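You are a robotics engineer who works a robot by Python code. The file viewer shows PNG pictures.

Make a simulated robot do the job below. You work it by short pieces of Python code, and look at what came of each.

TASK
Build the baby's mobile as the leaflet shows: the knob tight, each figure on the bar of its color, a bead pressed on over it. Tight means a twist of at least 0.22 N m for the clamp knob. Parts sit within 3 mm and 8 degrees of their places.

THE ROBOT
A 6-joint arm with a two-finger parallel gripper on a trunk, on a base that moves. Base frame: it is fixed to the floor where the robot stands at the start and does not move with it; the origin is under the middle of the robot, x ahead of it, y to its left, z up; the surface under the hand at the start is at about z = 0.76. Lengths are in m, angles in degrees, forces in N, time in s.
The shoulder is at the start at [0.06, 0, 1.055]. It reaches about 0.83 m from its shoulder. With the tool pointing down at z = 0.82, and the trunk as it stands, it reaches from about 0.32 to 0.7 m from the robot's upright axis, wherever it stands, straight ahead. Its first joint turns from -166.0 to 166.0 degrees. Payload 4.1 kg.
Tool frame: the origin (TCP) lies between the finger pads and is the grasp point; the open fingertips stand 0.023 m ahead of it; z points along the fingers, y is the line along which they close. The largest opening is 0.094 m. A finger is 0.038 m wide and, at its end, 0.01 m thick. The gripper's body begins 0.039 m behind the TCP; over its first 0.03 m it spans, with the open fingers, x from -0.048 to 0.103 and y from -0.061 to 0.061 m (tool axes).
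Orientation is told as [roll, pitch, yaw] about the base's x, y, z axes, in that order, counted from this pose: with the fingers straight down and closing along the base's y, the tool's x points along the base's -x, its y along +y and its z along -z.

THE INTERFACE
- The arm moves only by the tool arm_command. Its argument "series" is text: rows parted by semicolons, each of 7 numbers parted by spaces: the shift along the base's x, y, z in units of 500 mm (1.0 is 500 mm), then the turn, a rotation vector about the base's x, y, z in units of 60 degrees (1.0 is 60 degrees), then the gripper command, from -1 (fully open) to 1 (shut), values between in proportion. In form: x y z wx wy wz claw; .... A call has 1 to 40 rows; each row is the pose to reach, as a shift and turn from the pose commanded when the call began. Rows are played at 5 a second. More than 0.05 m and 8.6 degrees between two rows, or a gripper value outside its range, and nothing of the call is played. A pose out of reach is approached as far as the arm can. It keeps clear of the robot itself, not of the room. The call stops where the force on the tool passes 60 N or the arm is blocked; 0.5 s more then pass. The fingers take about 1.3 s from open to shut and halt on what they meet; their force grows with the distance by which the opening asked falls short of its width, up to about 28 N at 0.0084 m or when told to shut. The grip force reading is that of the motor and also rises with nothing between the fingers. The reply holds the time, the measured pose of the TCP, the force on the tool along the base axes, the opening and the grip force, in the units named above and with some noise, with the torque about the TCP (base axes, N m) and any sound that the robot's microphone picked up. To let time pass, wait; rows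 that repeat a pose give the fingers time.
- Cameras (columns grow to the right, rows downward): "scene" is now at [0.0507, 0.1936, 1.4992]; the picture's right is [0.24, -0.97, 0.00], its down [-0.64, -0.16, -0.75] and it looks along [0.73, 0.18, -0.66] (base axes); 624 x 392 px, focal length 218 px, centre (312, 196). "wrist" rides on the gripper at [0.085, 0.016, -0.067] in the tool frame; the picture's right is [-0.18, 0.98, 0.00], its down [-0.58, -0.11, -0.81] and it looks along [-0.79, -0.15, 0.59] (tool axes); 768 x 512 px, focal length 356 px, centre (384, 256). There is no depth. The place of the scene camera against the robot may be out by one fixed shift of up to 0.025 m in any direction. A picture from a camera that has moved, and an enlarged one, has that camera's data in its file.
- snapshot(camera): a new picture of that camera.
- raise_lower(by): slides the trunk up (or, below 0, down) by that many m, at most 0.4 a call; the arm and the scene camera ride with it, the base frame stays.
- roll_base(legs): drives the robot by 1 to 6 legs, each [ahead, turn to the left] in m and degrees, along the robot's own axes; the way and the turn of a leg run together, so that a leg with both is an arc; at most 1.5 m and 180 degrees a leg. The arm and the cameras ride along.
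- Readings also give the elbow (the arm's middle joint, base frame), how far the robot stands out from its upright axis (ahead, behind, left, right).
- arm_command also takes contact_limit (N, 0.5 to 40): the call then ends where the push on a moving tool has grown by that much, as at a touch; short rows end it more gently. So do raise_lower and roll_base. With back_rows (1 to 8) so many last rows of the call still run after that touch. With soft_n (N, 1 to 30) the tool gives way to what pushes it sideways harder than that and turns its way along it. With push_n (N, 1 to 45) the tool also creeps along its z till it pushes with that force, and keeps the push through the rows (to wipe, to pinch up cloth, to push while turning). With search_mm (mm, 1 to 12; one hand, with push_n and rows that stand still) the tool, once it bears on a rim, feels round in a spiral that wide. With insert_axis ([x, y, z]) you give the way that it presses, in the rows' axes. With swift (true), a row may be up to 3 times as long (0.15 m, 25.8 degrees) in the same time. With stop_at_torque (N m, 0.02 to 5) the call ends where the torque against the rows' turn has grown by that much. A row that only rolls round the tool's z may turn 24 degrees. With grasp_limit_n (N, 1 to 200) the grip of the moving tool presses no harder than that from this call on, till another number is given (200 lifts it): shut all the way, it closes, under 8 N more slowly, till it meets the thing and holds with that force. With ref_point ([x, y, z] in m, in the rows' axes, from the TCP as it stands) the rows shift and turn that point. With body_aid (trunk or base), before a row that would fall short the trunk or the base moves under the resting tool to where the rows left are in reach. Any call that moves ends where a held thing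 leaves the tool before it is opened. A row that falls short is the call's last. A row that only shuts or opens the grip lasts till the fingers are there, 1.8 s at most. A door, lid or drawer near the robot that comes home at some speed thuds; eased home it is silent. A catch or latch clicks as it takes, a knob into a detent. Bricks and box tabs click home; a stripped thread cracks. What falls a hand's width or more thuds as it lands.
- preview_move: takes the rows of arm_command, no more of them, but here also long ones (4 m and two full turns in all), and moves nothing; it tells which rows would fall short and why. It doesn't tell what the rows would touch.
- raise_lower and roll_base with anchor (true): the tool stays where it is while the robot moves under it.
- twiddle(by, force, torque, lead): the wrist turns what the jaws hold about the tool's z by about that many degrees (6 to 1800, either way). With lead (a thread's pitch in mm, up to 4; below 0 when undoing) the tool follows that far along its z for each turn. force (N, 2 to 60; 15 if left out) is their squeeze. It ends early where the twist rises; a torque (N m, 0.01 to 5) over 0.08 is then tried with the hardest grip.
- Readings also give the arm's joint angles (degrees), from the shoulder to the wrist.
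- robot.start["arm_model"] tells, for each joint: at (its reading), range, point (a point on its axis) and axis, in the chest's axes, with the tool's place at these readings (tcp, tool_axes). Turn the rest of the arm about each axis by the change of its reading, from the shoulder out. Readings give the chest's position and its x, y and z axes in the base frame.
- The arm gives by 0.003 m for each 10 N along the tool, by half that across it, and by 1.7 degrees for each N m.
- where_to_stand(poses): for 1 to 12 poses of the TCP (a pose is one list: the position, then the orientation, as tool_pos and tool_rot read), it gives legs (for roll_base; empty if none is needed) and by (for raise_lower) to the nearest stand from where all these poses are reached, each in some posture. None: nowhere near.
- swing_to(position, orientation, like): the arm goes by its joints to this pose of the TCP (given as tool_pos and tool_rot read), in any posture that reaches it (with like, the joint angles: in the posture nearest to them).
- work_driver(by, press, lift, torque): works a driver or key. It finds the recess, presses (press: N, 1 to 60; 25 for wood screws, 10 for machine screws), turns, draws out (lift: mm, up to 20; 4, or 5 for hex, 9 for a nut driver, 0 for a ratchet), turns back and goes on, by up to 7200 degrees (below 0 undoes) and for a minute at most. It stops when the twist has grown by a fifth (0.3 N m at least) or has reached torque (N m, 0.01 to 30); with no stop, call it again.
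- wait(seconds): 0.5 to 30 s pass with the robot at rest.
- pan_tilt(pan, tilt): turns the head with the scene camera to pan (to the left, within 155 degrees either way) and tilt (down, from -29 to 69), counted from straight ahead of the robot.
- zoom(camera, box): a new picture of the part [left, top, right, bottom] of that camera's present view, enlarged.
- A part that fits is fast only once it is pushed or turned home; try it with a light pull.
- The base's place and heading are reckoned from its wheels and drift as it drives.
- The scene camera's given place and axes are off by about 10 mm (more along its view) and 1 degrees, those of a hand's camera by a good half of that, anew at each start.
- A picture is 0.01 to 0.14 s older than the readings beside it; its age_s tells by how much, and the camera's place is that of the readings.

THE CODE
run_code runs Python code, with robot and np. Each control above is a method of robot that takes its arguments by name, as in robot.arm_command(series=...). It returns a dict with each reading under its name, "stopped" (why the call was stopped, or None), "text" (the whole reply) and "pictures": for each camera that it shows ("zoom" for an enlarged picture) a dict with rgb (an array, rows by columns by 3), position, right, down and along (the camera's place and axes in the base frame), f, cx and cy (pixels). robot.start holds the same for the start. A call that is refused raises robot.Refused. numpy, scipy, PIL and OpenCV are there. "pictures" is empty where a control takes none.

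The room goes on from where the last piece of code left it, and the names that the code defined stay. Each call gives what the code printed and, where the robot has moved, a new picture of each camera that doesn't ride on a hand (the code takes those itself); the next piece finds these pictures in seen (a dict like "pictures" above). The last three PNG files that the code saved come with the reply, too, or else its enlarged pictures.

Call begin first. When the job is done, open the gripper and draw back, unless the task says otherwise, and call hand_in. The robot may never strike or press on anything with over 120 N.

Request:
begin()

```text
The code runs in /workdir/runs/start0.
time_s: 0.0
tool_pos: [0.3693, -0.2071, 1.1222]
tool_rot: [0.1, 0.1, 0.0]
contact_force: [-0.4, -0.6, -0.6]
wrist_torque: [0.0, 0.01, 0.0]
width: 0.0941
grip_force: 0.0
joint angles: [33.8, 0.7, 0.0, 107.0, 0.0, 72.3, -33.8]
elbow: [0.0935, -0.023, 1.3675]
trunk travel left (down, up): [-0.485, 0.105]
robot x, y, heading: [-0.0014, -0.0001, -0.1]
stands out: [0.421, 0.255, 0.295, 0.268]
chest position: [0.0003, -0.0004, 1.0557]
chest axes: [[1.0, 0.0, 0.0], [0.0, 1.0, 0.0], [0.0, 0.0, 1.0]]
head pan, tilt: [13.8, 41.5]
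at 0 s; pictures: scene
```

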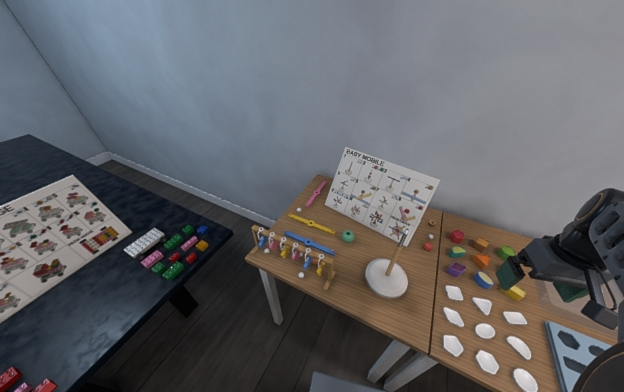

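```python
from PIL import Image
import json
print(robot.start.keys())
print(robot.start['arm_model'])
print({k:v for k,v in robot.start['pictures']['scene'].items() if k!='rgb'})
r=robot.zoom(camera='scene',box=[320,140,450,250])
print(r['text'])
r=robot.zoom(camera='scene',box=[240,170,450,310])
print(r['pictures']['zoom']['rgb'].shape)
```

```text
dict_keys(['stopped', 'text', 'time_s', 'tool_pos', 'tool_rot', 'contact_force', 'wrist_torque', 'width', 'grip_force', 'joint angles', 'elbow', 'trunk travel left (down, up)', 'robot x, y, heading', 'stands out', 'chest position', 'chest axes', 'head pan, tilt', 'pictures', 'arm_model'])
{'at': [33.8, 0.72, 0.0, 106.99, 0.0, 72.29, -33.79], 'range': [[-164.0, 164.0], [-84.0, 118.0], [0.0, 0.0], [2.0, 147.0], [-164.0, 164.0], [-115.0, 115.0], [-172.0, 172.0]], 'point': [[0.06, 0.0, -0.1608], [0.06, 0.0, 0.0001], [0.061, -0.0007, 0.0937], [0.0934, -0.0224, 0.3118], [0.1879, -0.0856, 0.3135], [0.3692, -0.207, 0.2438], [0.3692, -0.207, 0.1738]], 'axis': [[0.0, 0.0, -1.0], [0.5563, 0.831, 0.0], [0.0, 0.0, 0.0], [0.5563, 0.831, 0.0], [0.7916, -0.5299, -0.3042], [0.5563, 0.831, 0.0], [0.0, -0.0001, -1.0]], 'slides': [False, False, False, False, False, False, False], 'tcp': [0.3692, -0.207, 0.0668], 'tool_axes': [[-1.0, 0.0001, 0.0], [0.0001, 1.0, -0.0001], [0.0, -0.0001, -1.0]]}
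{'position': array([0.0507, 0.1936, 1.4992]), 'right': array([ 0.2381, -0.9712,  0.    ]), 'down': array([-0.6442, -0.158 , -0.7484]), 'along': array([ 0.7269,  0.1782, -0.6633]), 'f': 218.0, 'cx': 312.0, 'cy': 196.0, 'age_s': 0.022}
3.56 times; it has an f, cx and cy of its own
(392, 624, 3)
at 0 s; pictures: 002_zoom.png, 003_zoom.png
```

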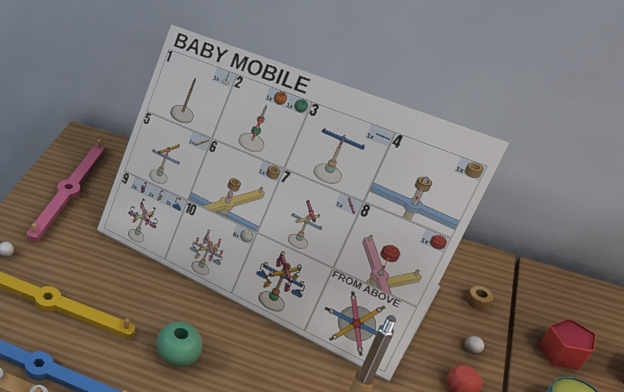

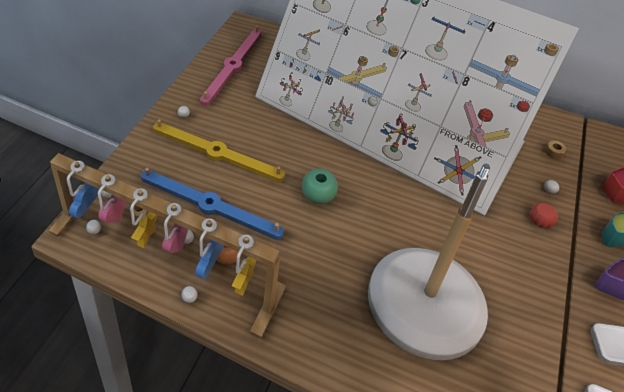

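```python
import cv2
def save(p,name,scale=1):
    a=p['rgb'] if isinstance(p,dict) else p
    if scale!=1: a=cv2.resize(a,None,fx=scale,fy=scale,interpolation=cv2.INTER_CUBIC)
    Image.fromarray(a).save(name)
def zoom(cam,box,name=None,scale=1):
    r=robot.zoom(camera=cam,box=box); p=r['pictures']['zoom']
    if name: save(p,name,scale)
    return p
zoom('scene',[335,145,439,210],'a.png',2)
zoom('scene',[320,182,424,247],'b.png',2)
r=robot.snapshot(camera='wrist'); save(r['pictures']['wrist'],'c.png')
print({k:v for k,v in r['pictures']['wrist'].items() if k!='rgb'})
```

```text
{'position': array([ 0.2848, -0.1907,  1.1897]), 'right': array([ 1.847e-01,  9.828e-01, -2.000e-04]), 'down': array([ 0.5818, -0.1092,  0.806 ]), 'along': array([ 0.7921, -0.1489, -0.5919]), 'f': 355.6, 'cx': 384.0, 'cy': 256.0, 'age_s': 0.031}
at 0 s; pictures: a.png, b.png, c.png
```

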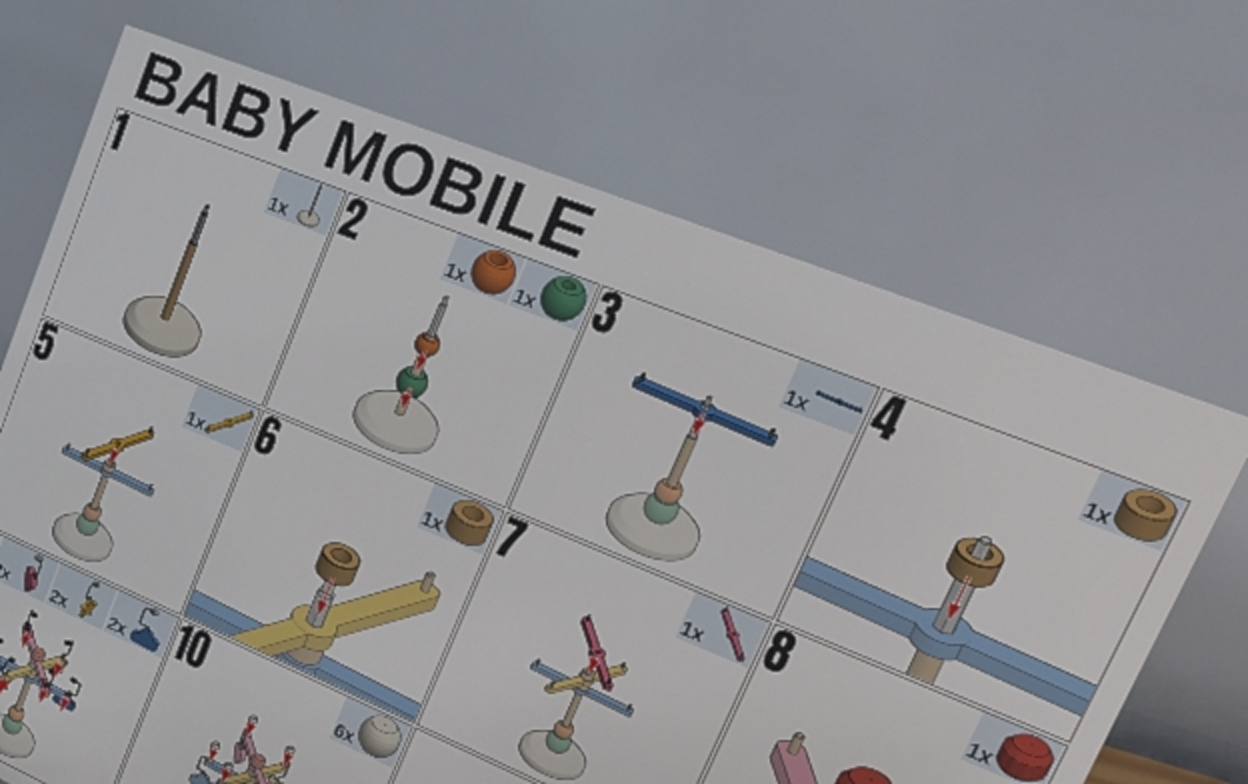

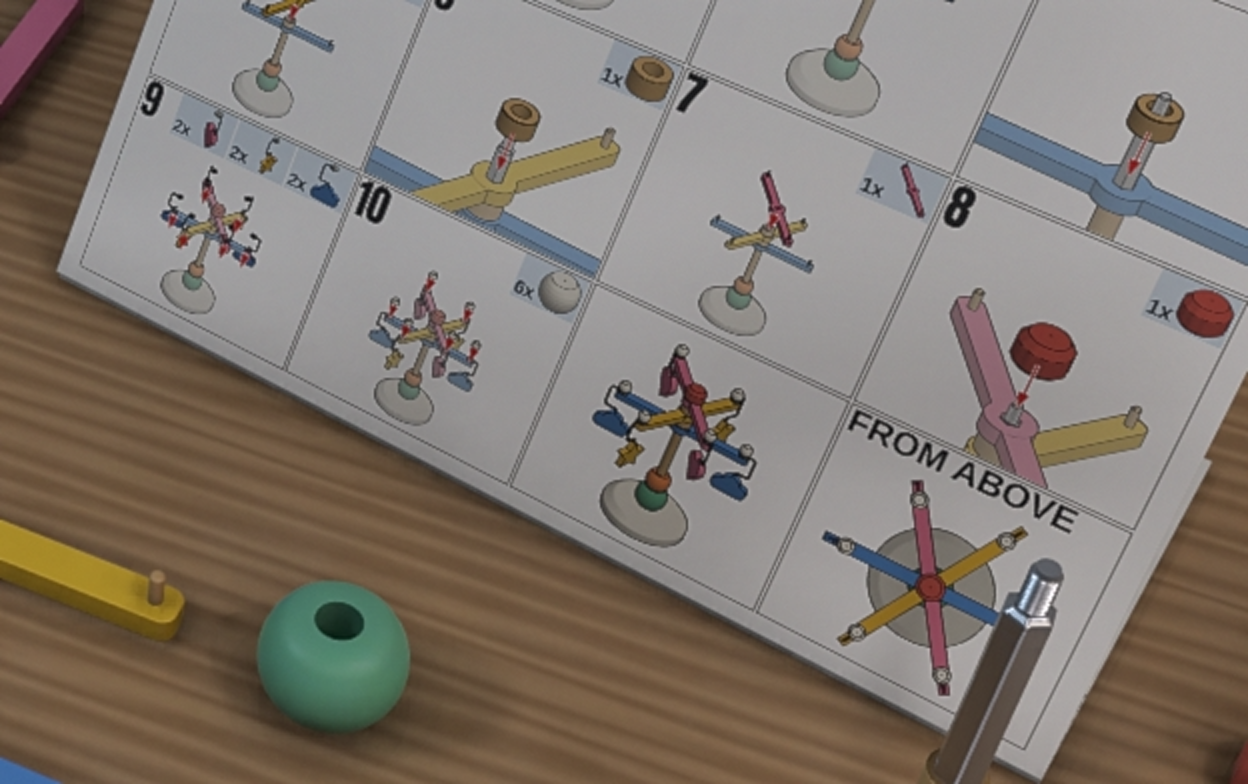

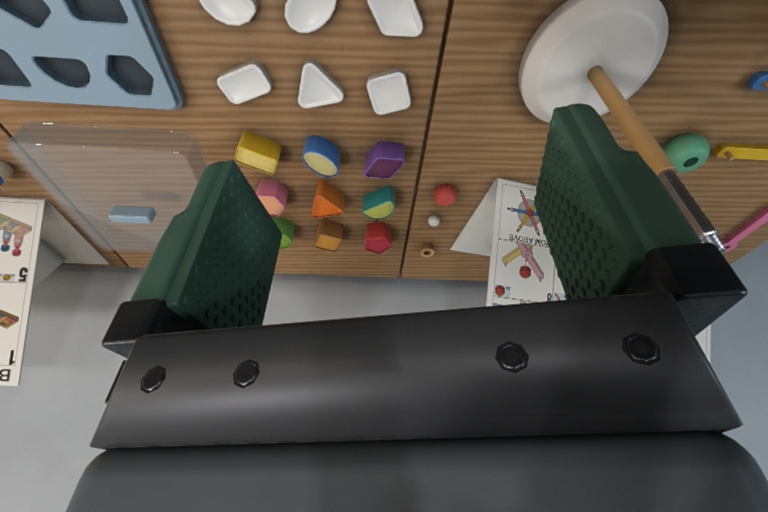

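```python
def ray(p,u,v):
    d=np.array(p['along'])+np.array(p['right'])*(u-p['cx'])/p['f']+np.array(p['down'])*(v-p['cy'])/p['f']
    return np.array(p['position']),d/np.linalg.norm(d)
def onz(p,u,v,z):
    o,d=ray(p,u,v); return o+d*(z-o[2])/d[2]
def proj(p,X):
    d=np.array(X)-np.array(p['position']); z=d@p['along']
    return np.array([p['cx']+p['f']*(d@p['right'])/z,p['cy']+p['f']*(d@p['down'])/z])
def tri(obs):
    A=np.zeros((3,3));b=np.zeros(3)
    R=[ray(*o) for o in obs]
    for o,d in R:
        M=np.eye(3)-np.outer(d,d);A+=M;b+=M@o
    X=np.linalg.solve(A,b)
    return X,[np.linalg.norm(np.cross(X-o,d)) for o,d in R]
np.set_printoptions(precision=4,suppress=True)
S0=robot.start['pictures']['scene']
for n,(u,v) in dict(base=(386,280),green=(348,238),knob=(427,247),bead=(430,236),spacer=(431,224),pinkc=(315,193),yc=(311,223),bc=(309,243),rackL=(252,252),rackR=(329,283),corner=(245,258),corner2=(318,175),leafL=(324,204),leafR=(407,246)).items():
    print(n,onz(S0,u,v,0.765))
zoom('scene',[243,215,347,290],'a.png',2)
zoom('scene',[360,215,464,300],'b.png',2)
zoom('scene',[270,170,374,245],'c.png',2)
```

```text
base [0.4823 0.0298 0.765 ]
green [0.6345 0.1821 0.765 ]
knob [ 0.6653 -0.1314  0.765 ]
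bead [ 0.7271 -0.1517  0.765 ]
spacer [ 0.7991 -0.1663  0.765 ]
pinkc [0.8816 0.3814 0.765 ]
yc [0.6781 0.352  0.765 ]
bc [0.5713 0.3338 0.765 ]
rackL [0.4762 0.5411 0.765 ]
rackR [0.4234 0.2237 0.765 ]
corner [0.445  0.5554 0.765 ]
corner2 [1.0386 0.4006 0.765 ]
leafL [0.8121 0.32   0.765 ]
leafR [ 0.6512 -0.0537  0.765 ]
at 0 s; pictures: a.png, b.png, c.png
```

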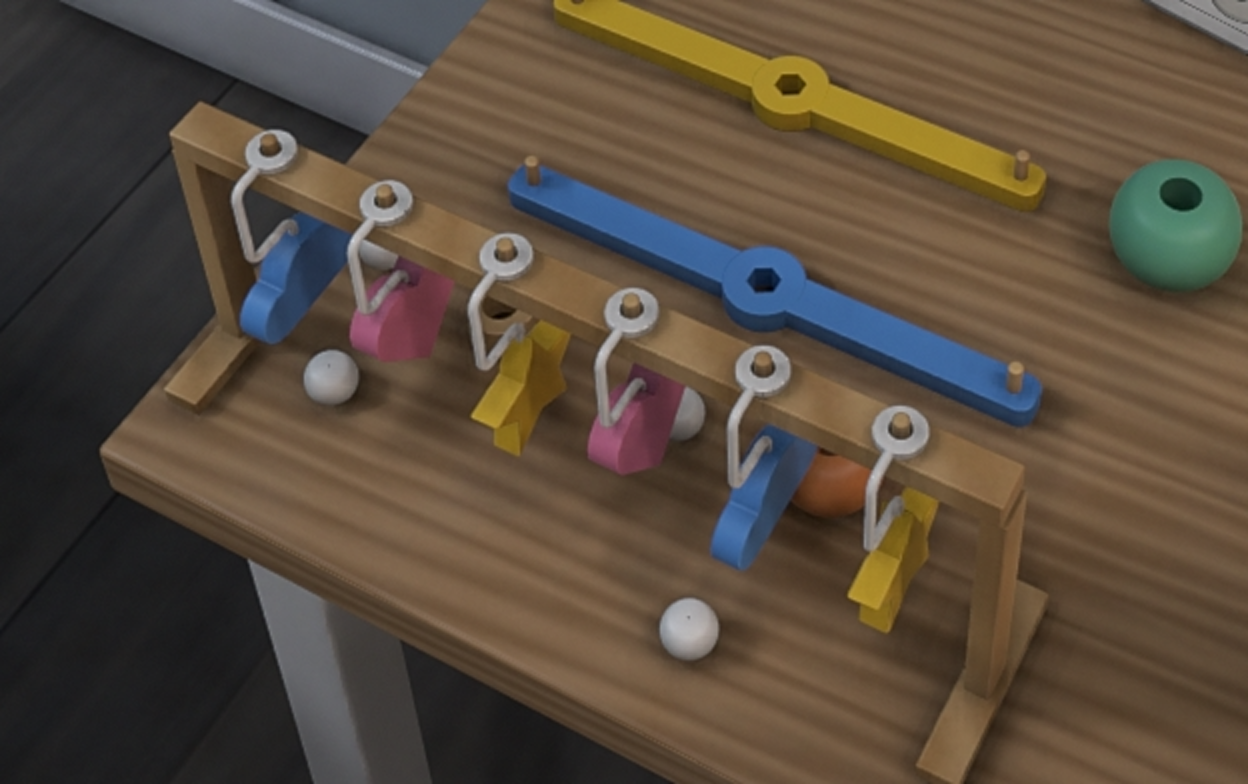

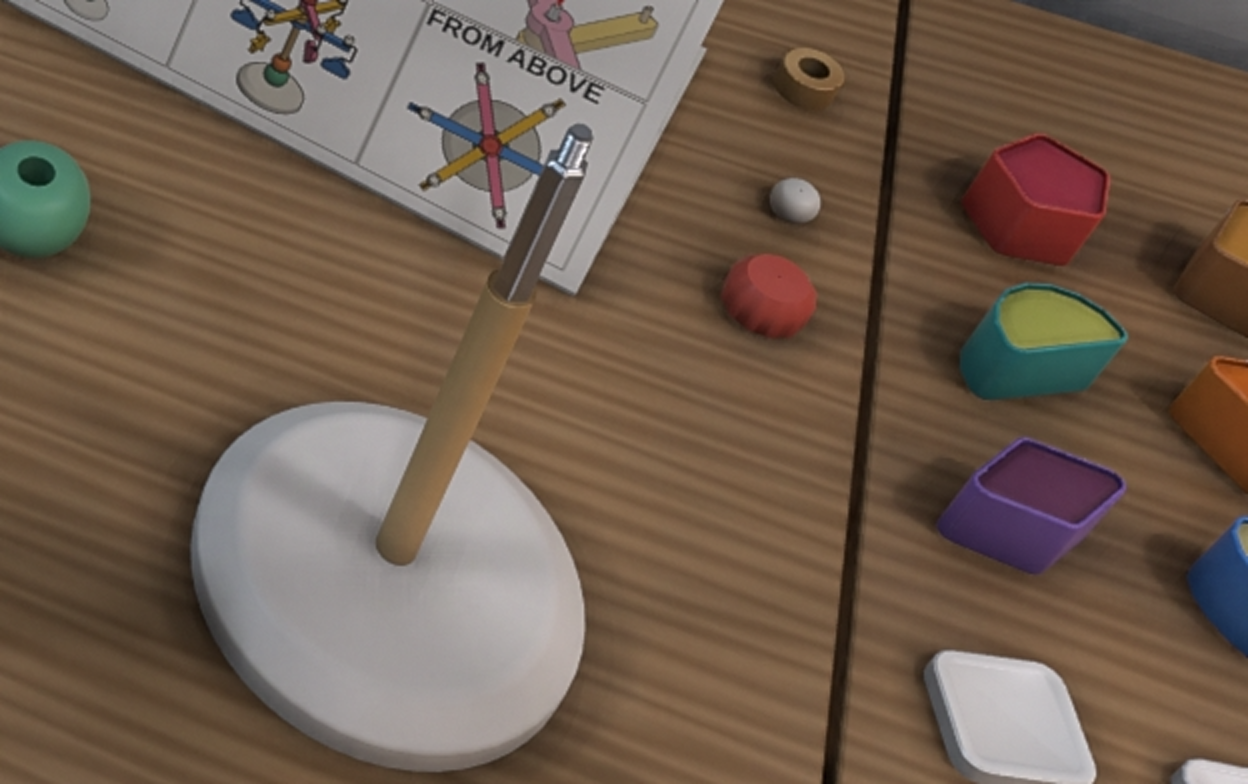

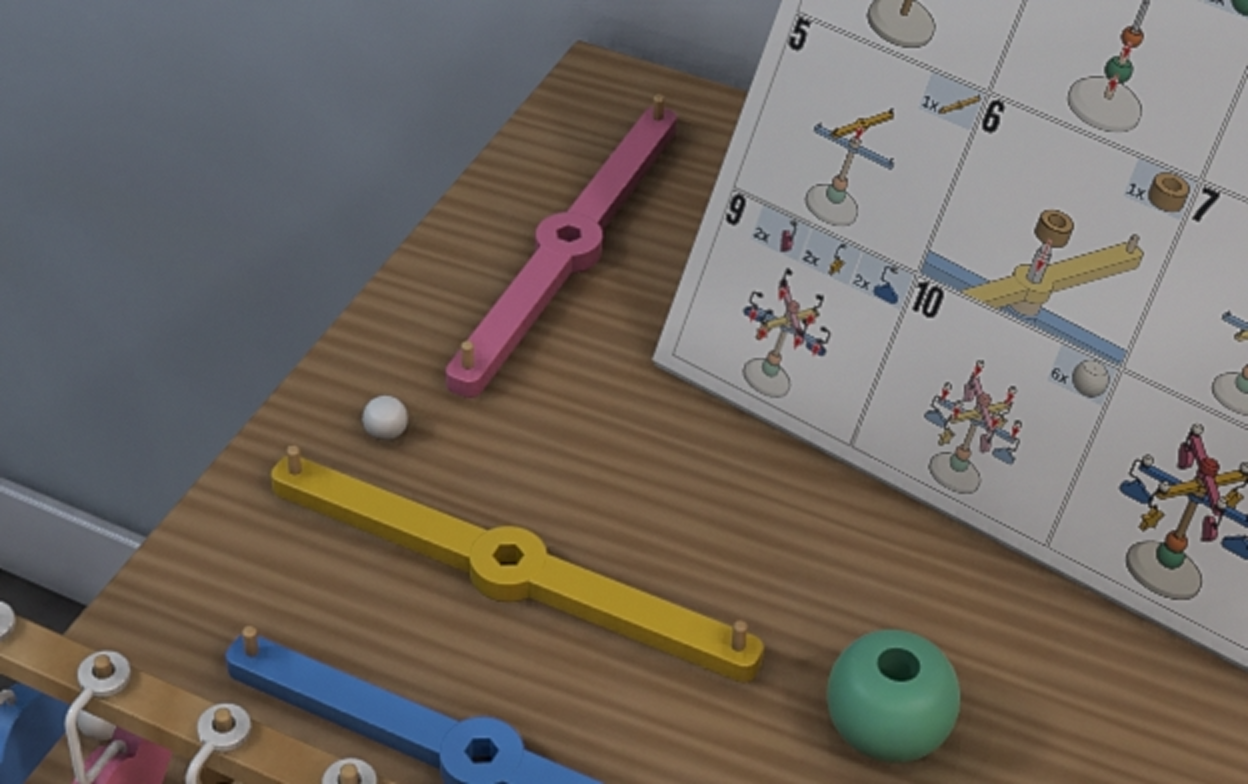

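```python
from scipy.spatial.transform import Rotation as Rot
W0=r['pictures']['wrist']
print(tri([(W0,721,247),(S0,360+580/12+0,215+135/12)]))
print(tri([(W0,597,75),(S0,360+398/12+0,215+548/12)]))
print(tri([(W0,669,172),(S0,360+512/12+0,215+290/12)]))
R0=np.diag([-1.,1,-1])
def RPY(rpy): return Rot.from_euler('xyz',rpy,degrees=True).as_matrix()@R0
def toRPY(R): return Rot.from_matrix(R@R0.T).as_euler('xyz',degrees=True)
print(r.keys()); print(r['text'])
rr=robot.pan_tilt(pan=-45,tilt=40)
print(rr['text'])
```

```text
(array([0.5281, 0.0182, 1.021 ]), [np.float64(0.01071445434652851), np.float64(0.010714454346528506)])
(array([0.5375, 0.0099, 0.7917]), [np.float64(0.010127408749549278), np.float64(0.010127408749549292)])
(array([0.5327, 0.0167, 0.9438]), [np.float64(0.0030676278764144222), np.float64(0.0030676278764143632)])
dict_keys(['stopped', 'text', 'taken', 'pictures'])
taken
time_s: 1.7
tool_pos: [0.3693, -0.2071, 1.1222]
tool_rot: [0.1, 0.1, 0.0]
contact_force: [0.0, -0.5, -0.3]
wrist_torque: [0.0, 0.04, 0.01]
width: 0.0941
grip_force: 0.0
joint angles: [33.8, 0.7, 0.0, 107.0, 0.0, 72.3, -33.8]
elbow: [0.0935, -0.023, 1.3675]
trunk travel left (down, up): [-0.485, 0.105]
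robot x, y, heading: [-0.0014, -0.0001, -0.1]
stands out: [0.421, 0.255, 0.268, 0.268]
chest position: [0.0003, -0.0004, 1.0557]
chest axes: [[1.0, 0.0, 0.0], [0.0, 1.0, 0.0], [0.0, 0.0, 1.0]]
head pan, tilt: [-44.9, 40.0]
at 2 s; pictures: scene
```

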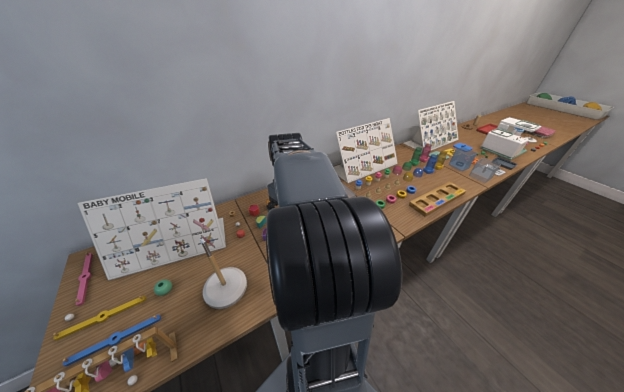

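```python
class St: pass
st=St(); st.claw=-1; st.last=rr
st.p=np.array(rr['tool_pos']); st.R=RPY([0,0,0])
def meas(r): return np.array(r['tool_pos']),RPY(r['tool_rot'])
def brief(r):
    s=f"t={r['time_s']} pos={r['tool_pos']} rot={r['tool_rot']} F={r['contact_force']} T={r['wrist_torque']} w={r['width']} g={r['grip_force']} stop={r['stopped']}"
    known=('time_s','tool_pos','tool_rot','contact_force','wrist_torque','width','grip_force','joint angles','elbow','trunk travel','robot x, y','stands out','chest position','chest axes','head pan')
    ex=[l for l in r['text'].split('\n') if l and not l.startswith(known)]
    return s+(' | '+' / '.join(ex) if ex else '')
def sync(r=None):
    r=r or st.last
    st.p,st.R=meas(r)
def claw_for(w): return float(np.clip(1-2*w/0.094,-1,1))
def rows_for(wps,p0,R0_,claw,step=0.04,ang=7.5):
    rows=[];pp,RR=p0,R0_
    for wp in wps:
        p,R=np.array(wp[0],float),wp[1]
        c=wp[2] if len(wp)>2 and wp[2] is not None else claw
        rv=Rot.from_matrix(R@RR.T).as_rotvec()
        n=max(1,int(np.ceil(max(np.linalg.norm(p-pp)/step,np.degrees(np.linalg.norm(rv))/ang)-1e-9)))
        for i in range(1,n+1):
            rows.append((pp+(p-pp)*i/n,Rot.from_rotvec(rv*i/n).as_matrix()@RR,c))
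        pp,RR=p,R; claw=c
    return rows
def series(rows,p0,R0_):
    out=[]
    for p,R,c in rows:
        d=(p-p0)/0.5; w=np.degrees(Rot.from_matrix(R@R0_.T).as_rotvec())/60
        out.append(' '.join(f'{x:.6f}' for x in [*d,*w,c]))
    return '; '.join(out)
def play(rows,v=True,**kw):
    r=None
    while rows:
        ch,rows=rows[:40],rows[40:]
        r=robot.arm_command(series=series(ch,st.p,st.R),**kw)
        st.last=r; st.claw=ch[-1][2]
        pm,Rm=meas(r)
        if r['stopped'] or any(k in kw for k in('push_n','soft_n','search_mm')) or np.linalg.norm(pm-ch[-1][0])>0.012:
            sync(r); 
            if rows: print('CUT SHORT')
            break
        st.p,st.R=ch[-1][0],ch[-1][1]
    if v: print(brief(r))
    return r
def path(wps,step=0.04,ang=7.5,hold=0,v=True,**kw):
    rows=rows_for(wps,st.p,st.R,st.claw,step,ang)
    rows+= [rows[-1]]*hold
    return play(rows,v=v,**kw)
def go(p=None,R=None,claw=None,**kw):
    if p is None:p=st.p
    if R is None:R=st.R
    R=np.array(R,float)
    if R.shape==(3,):R=RPY(R)
    return path([(p,R,claw)],**kw)
def rel(d,**kw): return go(st.p+np.array(d,float),**kw)
def preview(wps):
    rows=[(np.array(w[0],float),w[1] if np.array(w[1]).shape==(3,3) else RPY(w[1]),st.claw) for w in wps]
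    print(robot.preview_move(series=series(rows,st.p,st.R))['text'])
shots={}
def snap(name=None,cam='wrist',scale=1):
    p=robot.snapshot(camera=cam)['pictures'][cam]
    p['tp'],p['tR']=meas(st.last); p['cp'],p['cR']=st.p.copy(),st.R.copy()
    if name:
        shots[name]=p; save(p,name+'.png',scale)
    return p
robot.pan_tilt(pan=10,tilt=45)
go([0.40,-0.05,1.16])
snap('w1')
go([0.42,0.25,1.10])
snap('w2')
go([0.42,0.38,1.05],[0,0,20])
snap('w3')
```

```text
t=4.8 pos=[0.3987, -0.0509, 1.1578] rot=[-0.2, -0.1, 0.0] F=[0.1, 0.3, 0.0] T=[0.0, 0.01, 0.0] w=0.0941 g=0.0 stop=None | joints allow a turn about the tool's z of: [180.0, -160.0]
t=6.8 pos=[0.4231, 0.2491, 1.0999] rot=[-0.2, -0.1, 0.0] F=[0.3, -0.7, 0.7] T=[-0.03, -0.01, 0.01] w=0.0941 g=0.1 stop=None | joints allow a turn about the tool's z of: [130.0, -200.0]
t=8.0 pos=[0.4216, 0.3792, 1.0529] rot=[-0.2, -0.1, 20.1] F=[0.3, -1.0, -0.8] T=[0.0, -0.04, 0.0] w=0.0941 g=0.1 stop=None | joints allow a turn about the tool's z of: [140.0, -190.0]
at 8 s; pictures: scene, w1.png, w2.png, w3.png
```

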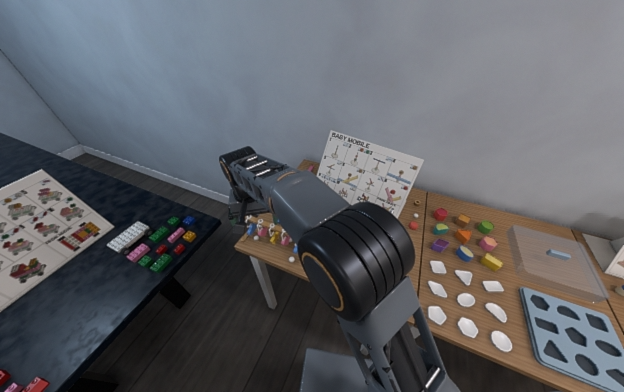

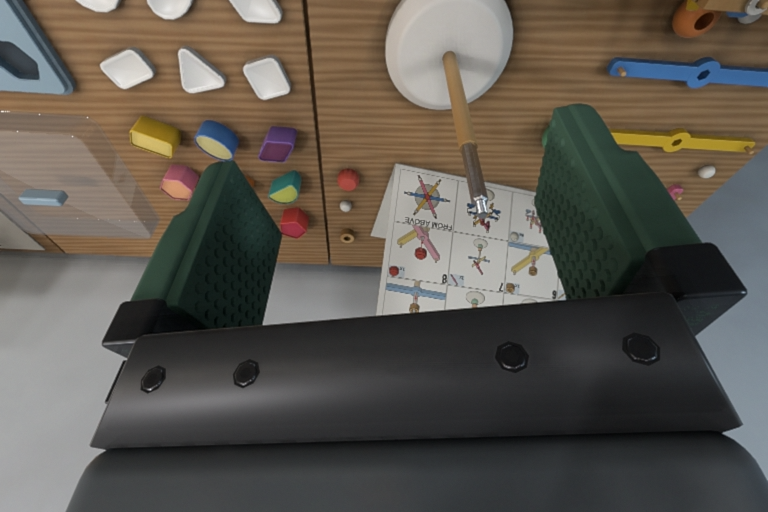

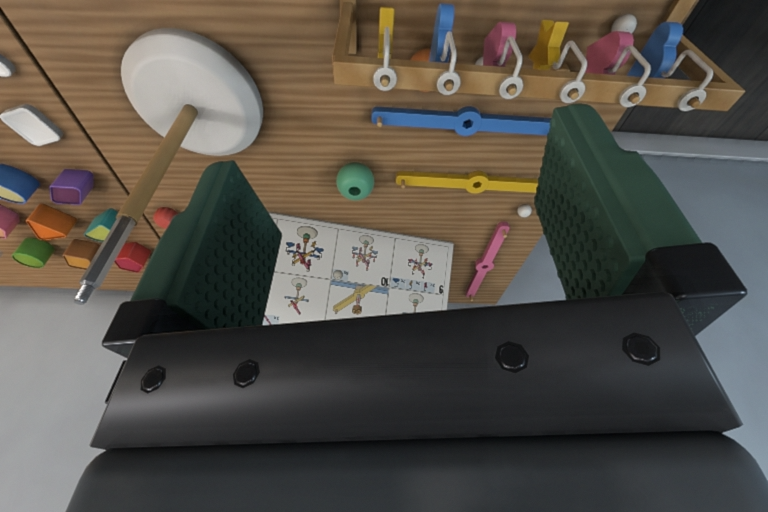

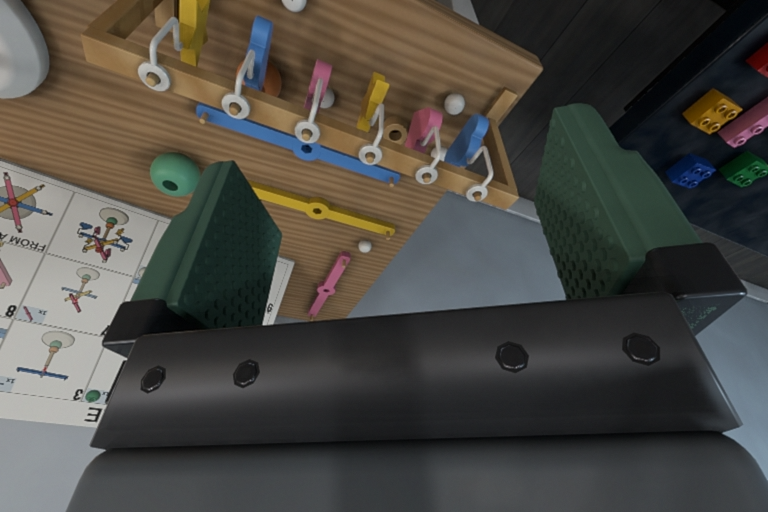

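```python
views=[([0.47,0.36,1.05],[0,30,0]),([0.50,0.30,1.06],[0,25,50]),([0.55,0.33,1.07],[0,15,100]),([0.50,0.40,1.05],[0,20,-45]),([0.52,0.36,1.08],[0,10,-90]),([0.52,0.15,1.13],[0,30,-30]),([0.50,0.03,1.13],[0,35,0]),([0.48,-0.12,1.12],[0,20,40]),([0.48,-0.12,1.12],[15,20,-10])]
for i,(p,o) in enumerate(views):
    go(p,o,hold=2); snap(f'w{i+4}')
def montage(names,fn,cols=2,scale=1):
    ims=[shots[n]['rgb'] if isinstance(n,str) else n for n in names]
    while len(ims)%cols: ims.append(np.zeros_like(ims[0]))
    save(np.vstack([np.hstack(ims[i:i+cols]) for i in range(0,len(ims),cols)]),fn,scale)
montage(['w4','w5','w6','w7'],'m1.png');montage(['w8','w9','w10','w11'],'m2.png')
```

```text
t=9.6 pos=[0.4714, 0.3621, 1.0501] rot=[-0.5, 30.1, -0.1] F=[-0.3, -0.4, 0.4] T=[-0.06, -0.01, -0.02] w=0.0941 g=0.1 stop=None | mean force: [-0.1, 0.27, 0.42] / joints allow a turn about the tool's z of: [130.0, -210.0]
t=11.6 pos=[0.5016, 0.3005, 1.0609] rot=[-0.1, 25.2, 50.1] F=[0.6, 0.9, -0.3] T=[-0.03, -0.02, 0.0] w=0.0941 g=0.1 stop=None | mean force: [0.04, -0.5, 0.16] / joints allow a turn about the tool's z of: [180.0, -150.0]
t=13.7 pos=[0.549, 0.3309, 1.0711] rot=[-0.1, 14.9, 99.8] F=[-0.4, 0.9, 0.0] T=[0.02, -0.04, 0.01] w=0.0941 g=0.1 stop=None | mean force: [0.34, 0.22, 0.03] / joints allow a turn about the tool's z of: [230.0, -110.0]
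t=14.9 pos=[0.543, 0.3395, 1.0669] rot=[0.8, 15.2, 78.1] F=[-0.2, 0.9, -1.6] T=[-0.02, -0.01, 0.0] w=0.0941 g=0.0 stop=None | out of reach, approached as far as the arm can: row 4 (row 4: joint 5 at its end (1 is at the shoulder); short by 0.004 m and 7.0 degrees) / joints allow a turn about the tool's z of: [210.0, -130.0]
t=15.6 pos=[0.5383, 0.3396, 1.0673] rot=[0.3, 15.3, 70.6] F=[0.1, -0.5, 0.1] T=[-0.02, 0.01, -0.02] w=0.0941 g=0.0 stop=None | out of reach, approached as far as the arm can: row 2 (row 2: joint 5 at its end (1 is at the shoulder); short by 0.003 m and 7.0 degrees) / joints allow a turn about the tool's z of: [200.0, -130.0]
t=19.0 pos=[0.5187, 0.1505, 1.1297] rot=[0.2, 30.3, -30.0] F=[0.3, 0.7, 1.1] T=[0.0, 0.02, 0.0] w=0.0941 g=0.1 stop=None | mean force: [-0.31, -0.22, -0.15] / joints allow a turn about the tool's z of: [130.0, -210.0]
t=20.8 pos=[0.5, 0.0324, 1.1284] rot=[0.1, 34.8, -0.1] F=[-0.6, 1.4, -0.2] T=[0.01, 0.01, 0.02] w=0.0941 g=0.1 stop=None | mean force: [-0.49, -0.28, -0.21] / joints allow a turn about the tool's z of: [160.0, -170.0]
t=22.4 pos=[0.4792, -0.1194, 1.118] rot=[0.1, 20.0, 40.2] F=[0.1, -1.3, -0.5] T=[-0.02, -0.02, 0.0] w=0.0941 g=0.1 stop=None | mean force: [0.25, -0.69, 0.02] / joints allow a turn about the tool's z of: [220.0, -120.0]
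t=24.5 pos=[0.4794, -0.1191, 1.1184] rot=[15.5, 20.1, -9.8] F=[0.2, 0.3, -0.5] T=[-0.01, -0.01, -0.03] w=0.0941 g=0.0 stop=None | mean force: [0.75, 0.15, 0.35] / joints allow a turn about the tool's z of: [180.0, -160.0]
at 25 s; pictures: scene, w12.png, m1.png, m2.png
```

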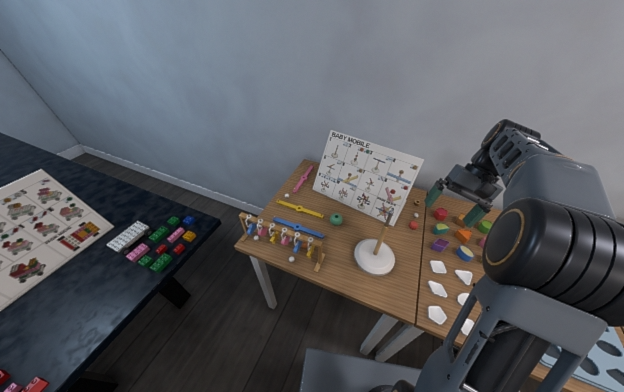

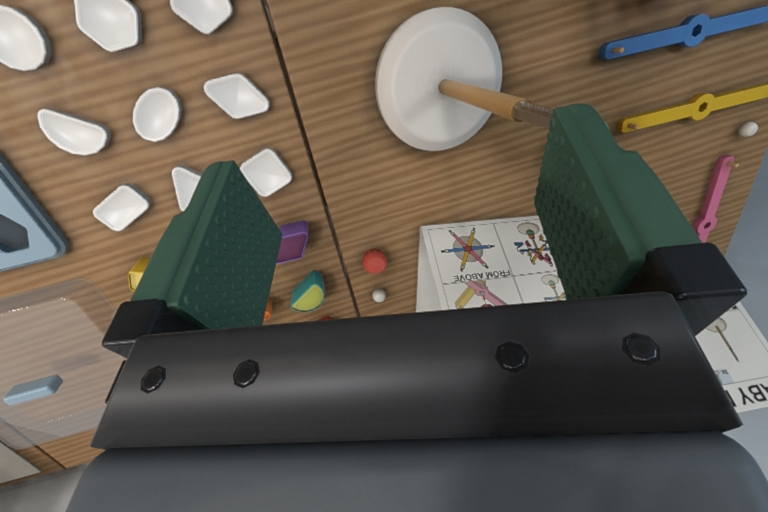

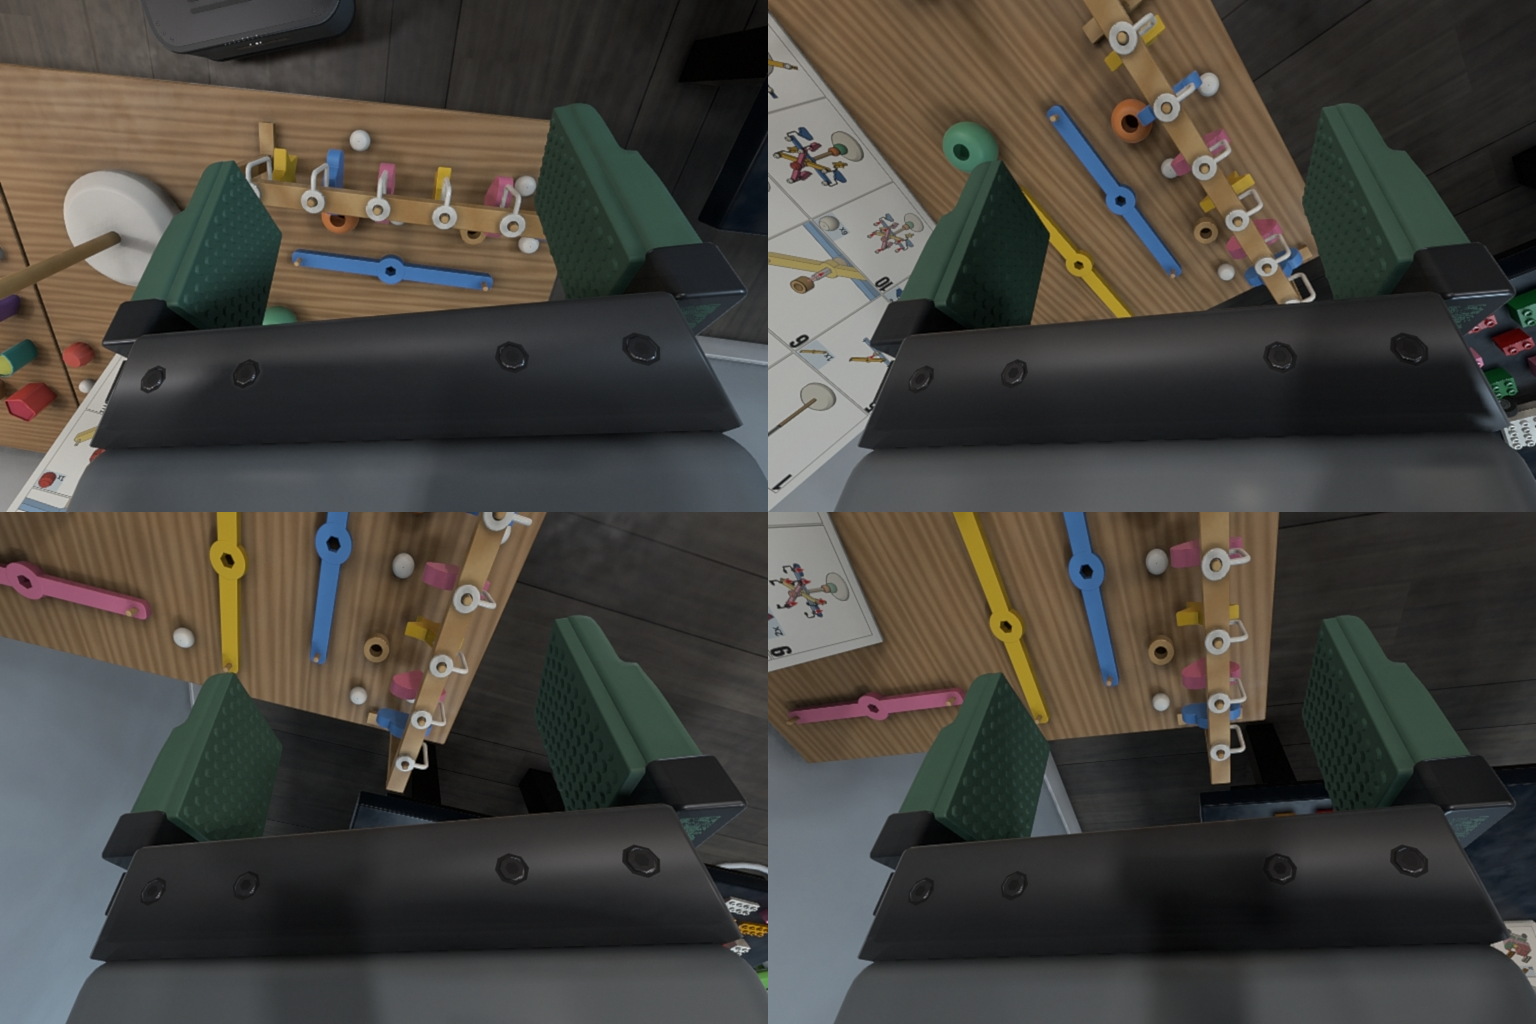

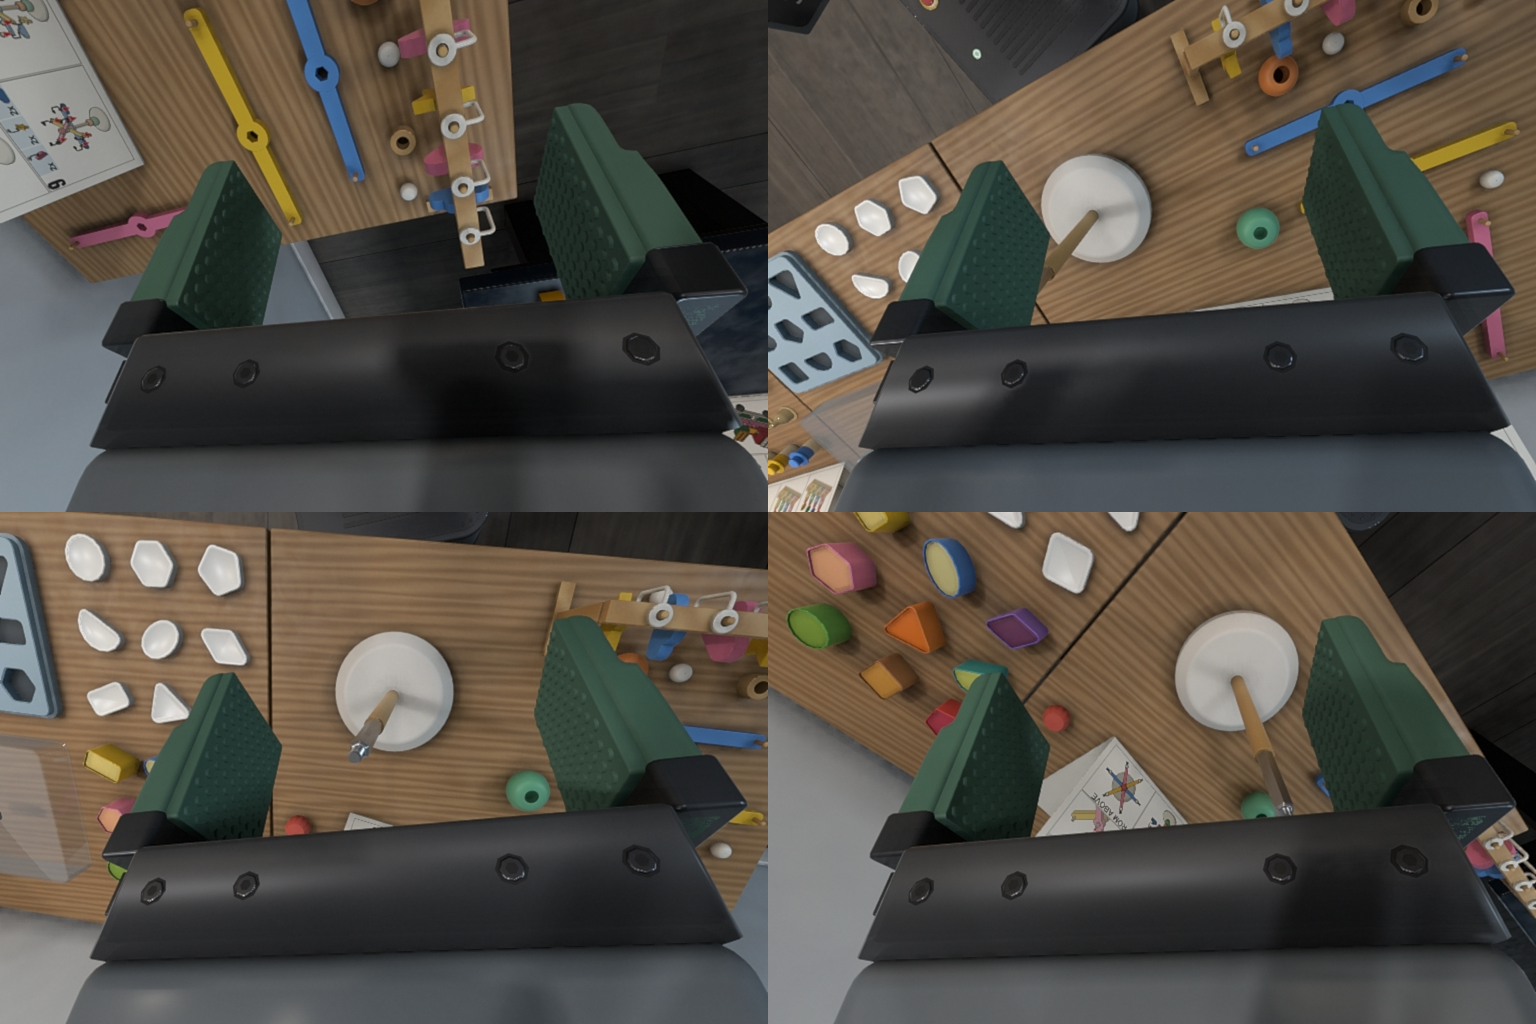

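```python
from scipy.optimize import least_squares
def camT(p): # camera axes (columns right, down, along), position
    return np.array([p['right'],p['down'],p['along']]).T,np.array(p['position'])
for n in ['w1','w4','w6','w11']:
    p=shots[n];Rc,c=camT(p);print(p['tR'].T@(c-p['tp']),(p['tR'].T@Rc).T.ravel(),p['f'])
gm=np.full((512,768),255,np.uint8)
cv2.fillPoly(gm,[np.array([(60,512),(85,440),(98,335),(118,292),(200,165),(238,153),(288,232),(270,318),(552,292),(528,200),(548,100),(595,98),(648,148),(725,238),(755,295),(715,345),(750,425),(768,470),(768,512)])],0)
sift=cv2.SIFT_create(contrastThreshold=0.015)
def feats(p):
    g=cv2.cvtColor(p['rgb'],cv2.COLOR_RGB2GRAY); g=cv2.resize(g,None,fx=2,fy=2,interpolation=cv2.INTER_CUBIC)
    k,d=sift.detectAndCompute(g,cv2.resize(gm,None,fx=2,fy=2,interpolation=cv2.INTER_NEAREST))
    return (np.array([x.pt for x in k])+0.5-0.25)/2,d
names=[f'w{i}' for i in range(1,13)]
FT={n:feats(shots[n]) for n in names}
def rays(p,uv):
    d=np.array(p['along'])+np.outer((uv[:,0]-p['cx'])/p['f'],p['right'])+np.outer((uv[:,1]-p['cy'])/p['f'],p['down'])
    return d/np.linalg.norm(d,axis=1)[:,None]
def match(a,b,tol=0.008):
    m=cv2.BFMatcher().knnMatch(FT[a][1],FT[b][1],k=2)
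    m=[x for x,y in m if x.distance<0.8*y.distance]
    if not m: return []
    ia=np.array([x.queryIdx for x in m]);ib=np.array([x.trainIdx for x in m])
    out=[]
    for i,j in zip(ia,ib):
        X,e=tri([(shots[a],*FT[a][0][i]),(shots[b],*FT[b][0][j])])
        if e[0]<tol and 0.72<X[2]<1.1: out.append((i,j,X))
    return out
M={}
for i,a in enumerate(names):
    for b in names[i+1:]:
        m=match(a,b)
        if len(m)>3: M[a,b]=m
print({k:len(v) for k,v in M.items()})
```

```text
[ 0.0855  0.0179 -0.0673] [-0.1855  0.9827  0.0002 -0.5824 -0.1098 -0.8054 -0.7915 -0.1494  0.5926] 355.6
[ 0.0857  0.0155 -0.0671] [-0.1848  0.9828 -0.0023 -0.5818 -0.1114 -0.8056 -0.7919 -0.1475  0.5925] 355.6
[ 0.0849  0.0145 -0.0681] [-0.181   0.9835  0.0024 -0.5825 -0.1052 -0.806  -0.7924 -0.1473  0.5919] 355.6
[ 0.0848  0.015  -0.0682] [-0.1854  0.9826 -0.0002 -0.5807 -0.1098 -0.8066 -0.7927 -0.1494  0.5911] 355.6
{('w1', 'w2'): 115, ('w1', 'w3'): 58, ('w1', 'w4'): 19, ('w1', 'w5'): 41, ('w1', 'w6'): 9, ('w1', 'w7'): 10, ('w1', 'w8'): 7, ('w1', 'w9'): 22, ('w1', 'w10'): 64, ('w1', 'w11'): 148, ('w1', 'w12'): 230, ('w2', 'w3'): 156, ('w2', 'w4'): 52, ('w2', 'w5'): 120, ('w2', 'w6'): 15, ('w2', 'w7'): 44, ('w2', 'w8'): 43, ('w2', 'w9'): 45, ('w2', 'w10'): 29, ('w2', 'w11'): 10, ('w2', 'w12'): 43, ('w3', 'w4'): 37, ('w3', 'w5'): 142, ('w3', 'w6'): 31, ('w3', 'w7'): 26, ('w3', 'w8'): 29, ('w3', 'w9'): 20, ('w3', 'w10'): 19, ('w3', 'w11'): 28, ('w3', 'w12'): 40, ('w4', 'w5'): 39, ('w4', 'w6'): 19, ('w4', 'w7'): 12, ('w4', 'w8'): 14, ('w4', 'w9'): 24, ('w4', 'w10'): 14, ('w4', 'w11'): 16, ('w4', 'w12'): 9, ('w5', 'w6'): 54, ('w5', 'w7'): 77, ('w5', 'w8'): 91, ('w5', 'w9'): 62, ('w5', 'w10'): 18, ('w5', 'w11'): 19, ('w5', 'w12'): 15, ('w6', 'w7'): 141, ('w6', 'w8'): 116, ('w6', 'w9'):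 20, ('w6', 'w10'): 6, ('w6', 'w11'): 5, ('w6', 'w12'): 9, ('w7', 'w8'): 206, ('w7', 'w9'): 11, ('w7', 'w10'): 4, ('w7', 'w12'): 12, ('w8', 'w9'): 18, ('w8', 'w12'): 8, ('w9', 'w10'): 125, ('w9', 'w11'): 11, ('w9', 'w12'): 43, ('w10', 'w11'): 45, ('w10', 'w12'): 88, ('w11', 'w12'): 149}
at 25 s; pictures: none, as the robot has not moved
```

```python
for i in range(4):
    p=snap(); print(p['position'],p['along'],p['right'])
for i in range(4):
    r=robot.wait(seconds=0.5); st.last=r; print(r['tool_pos'],r['tool_rot'],r['joint angles'],r['chest position'],r['robot x, y, heading'])
p=snap(); print(p['position'],p['along'],p['right'])
print(st.p,toRPY(st.R))
```

```text
[ 0.424  -0.1135  1.2125] [ 0.5285 -0.0761 -0.8456] [0.4214 0.8882 0.1833]
[ 0.424  -0.1135  1.2125] [ 0.5285 -0.0761 -0.8456] [0.4214 0.8882 0.1833]
[ 0.424  -0.1135  1.2125] [ 0.5285 -0.0761 -0.8456] [0.4214 0.8882 0.1833]
[ 0.424  -0.1135  1.2125] [ 0.5285 -0.0761 -0.8456] [0.4214 0.8882 0.1833]
[0.4794, -0.1192, 1.1184] [15.3, 20.1, -9.7] [20.6, 25.1, 0.0, 78.0, 11.6, 99.1, -8.6] [-0.0003, -0.0004, 1.0538] [-0.0014, -0.0001, -0.1]
[0.4794, -0.1192, 1.1184] [15.3, 20.1, -9.7] [20.6, 25.1, 0.0, 78.0, 11.6, 99.1, -8.6] [-0.0003, -0.0004, 1.0538] [-0.0014, -0.0001, -0.1]
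[0.4794, -0.1192, 1.1184] [15.3, 20.1, -9.7] [20.6, 25.1, 0.0, 78.0, 11.6, 99.1, -8.6] [-0.0003, -0.0004, 1.0538] [-0.0014, -0.0001, -0.1]
[0.4794, -0.1192, 1.1184] [15.3, 20.1, -9.7] [20.6, 25.1, 0.0, 78.0, 11.6, 99.1, -8.6] [-0.0003, -0.0004, 1.0538] [-0.0014, -0.0001, -0.1]
[ 0.4241 -0.1137  1.2125] [ 0.529  -0.0754 -0.8453] [0.4192 0.8893 0.183 ]
[ 0.48 -0.12  1.12] [ 15.  20. -10.]
at 27 s; pictures: scene
```

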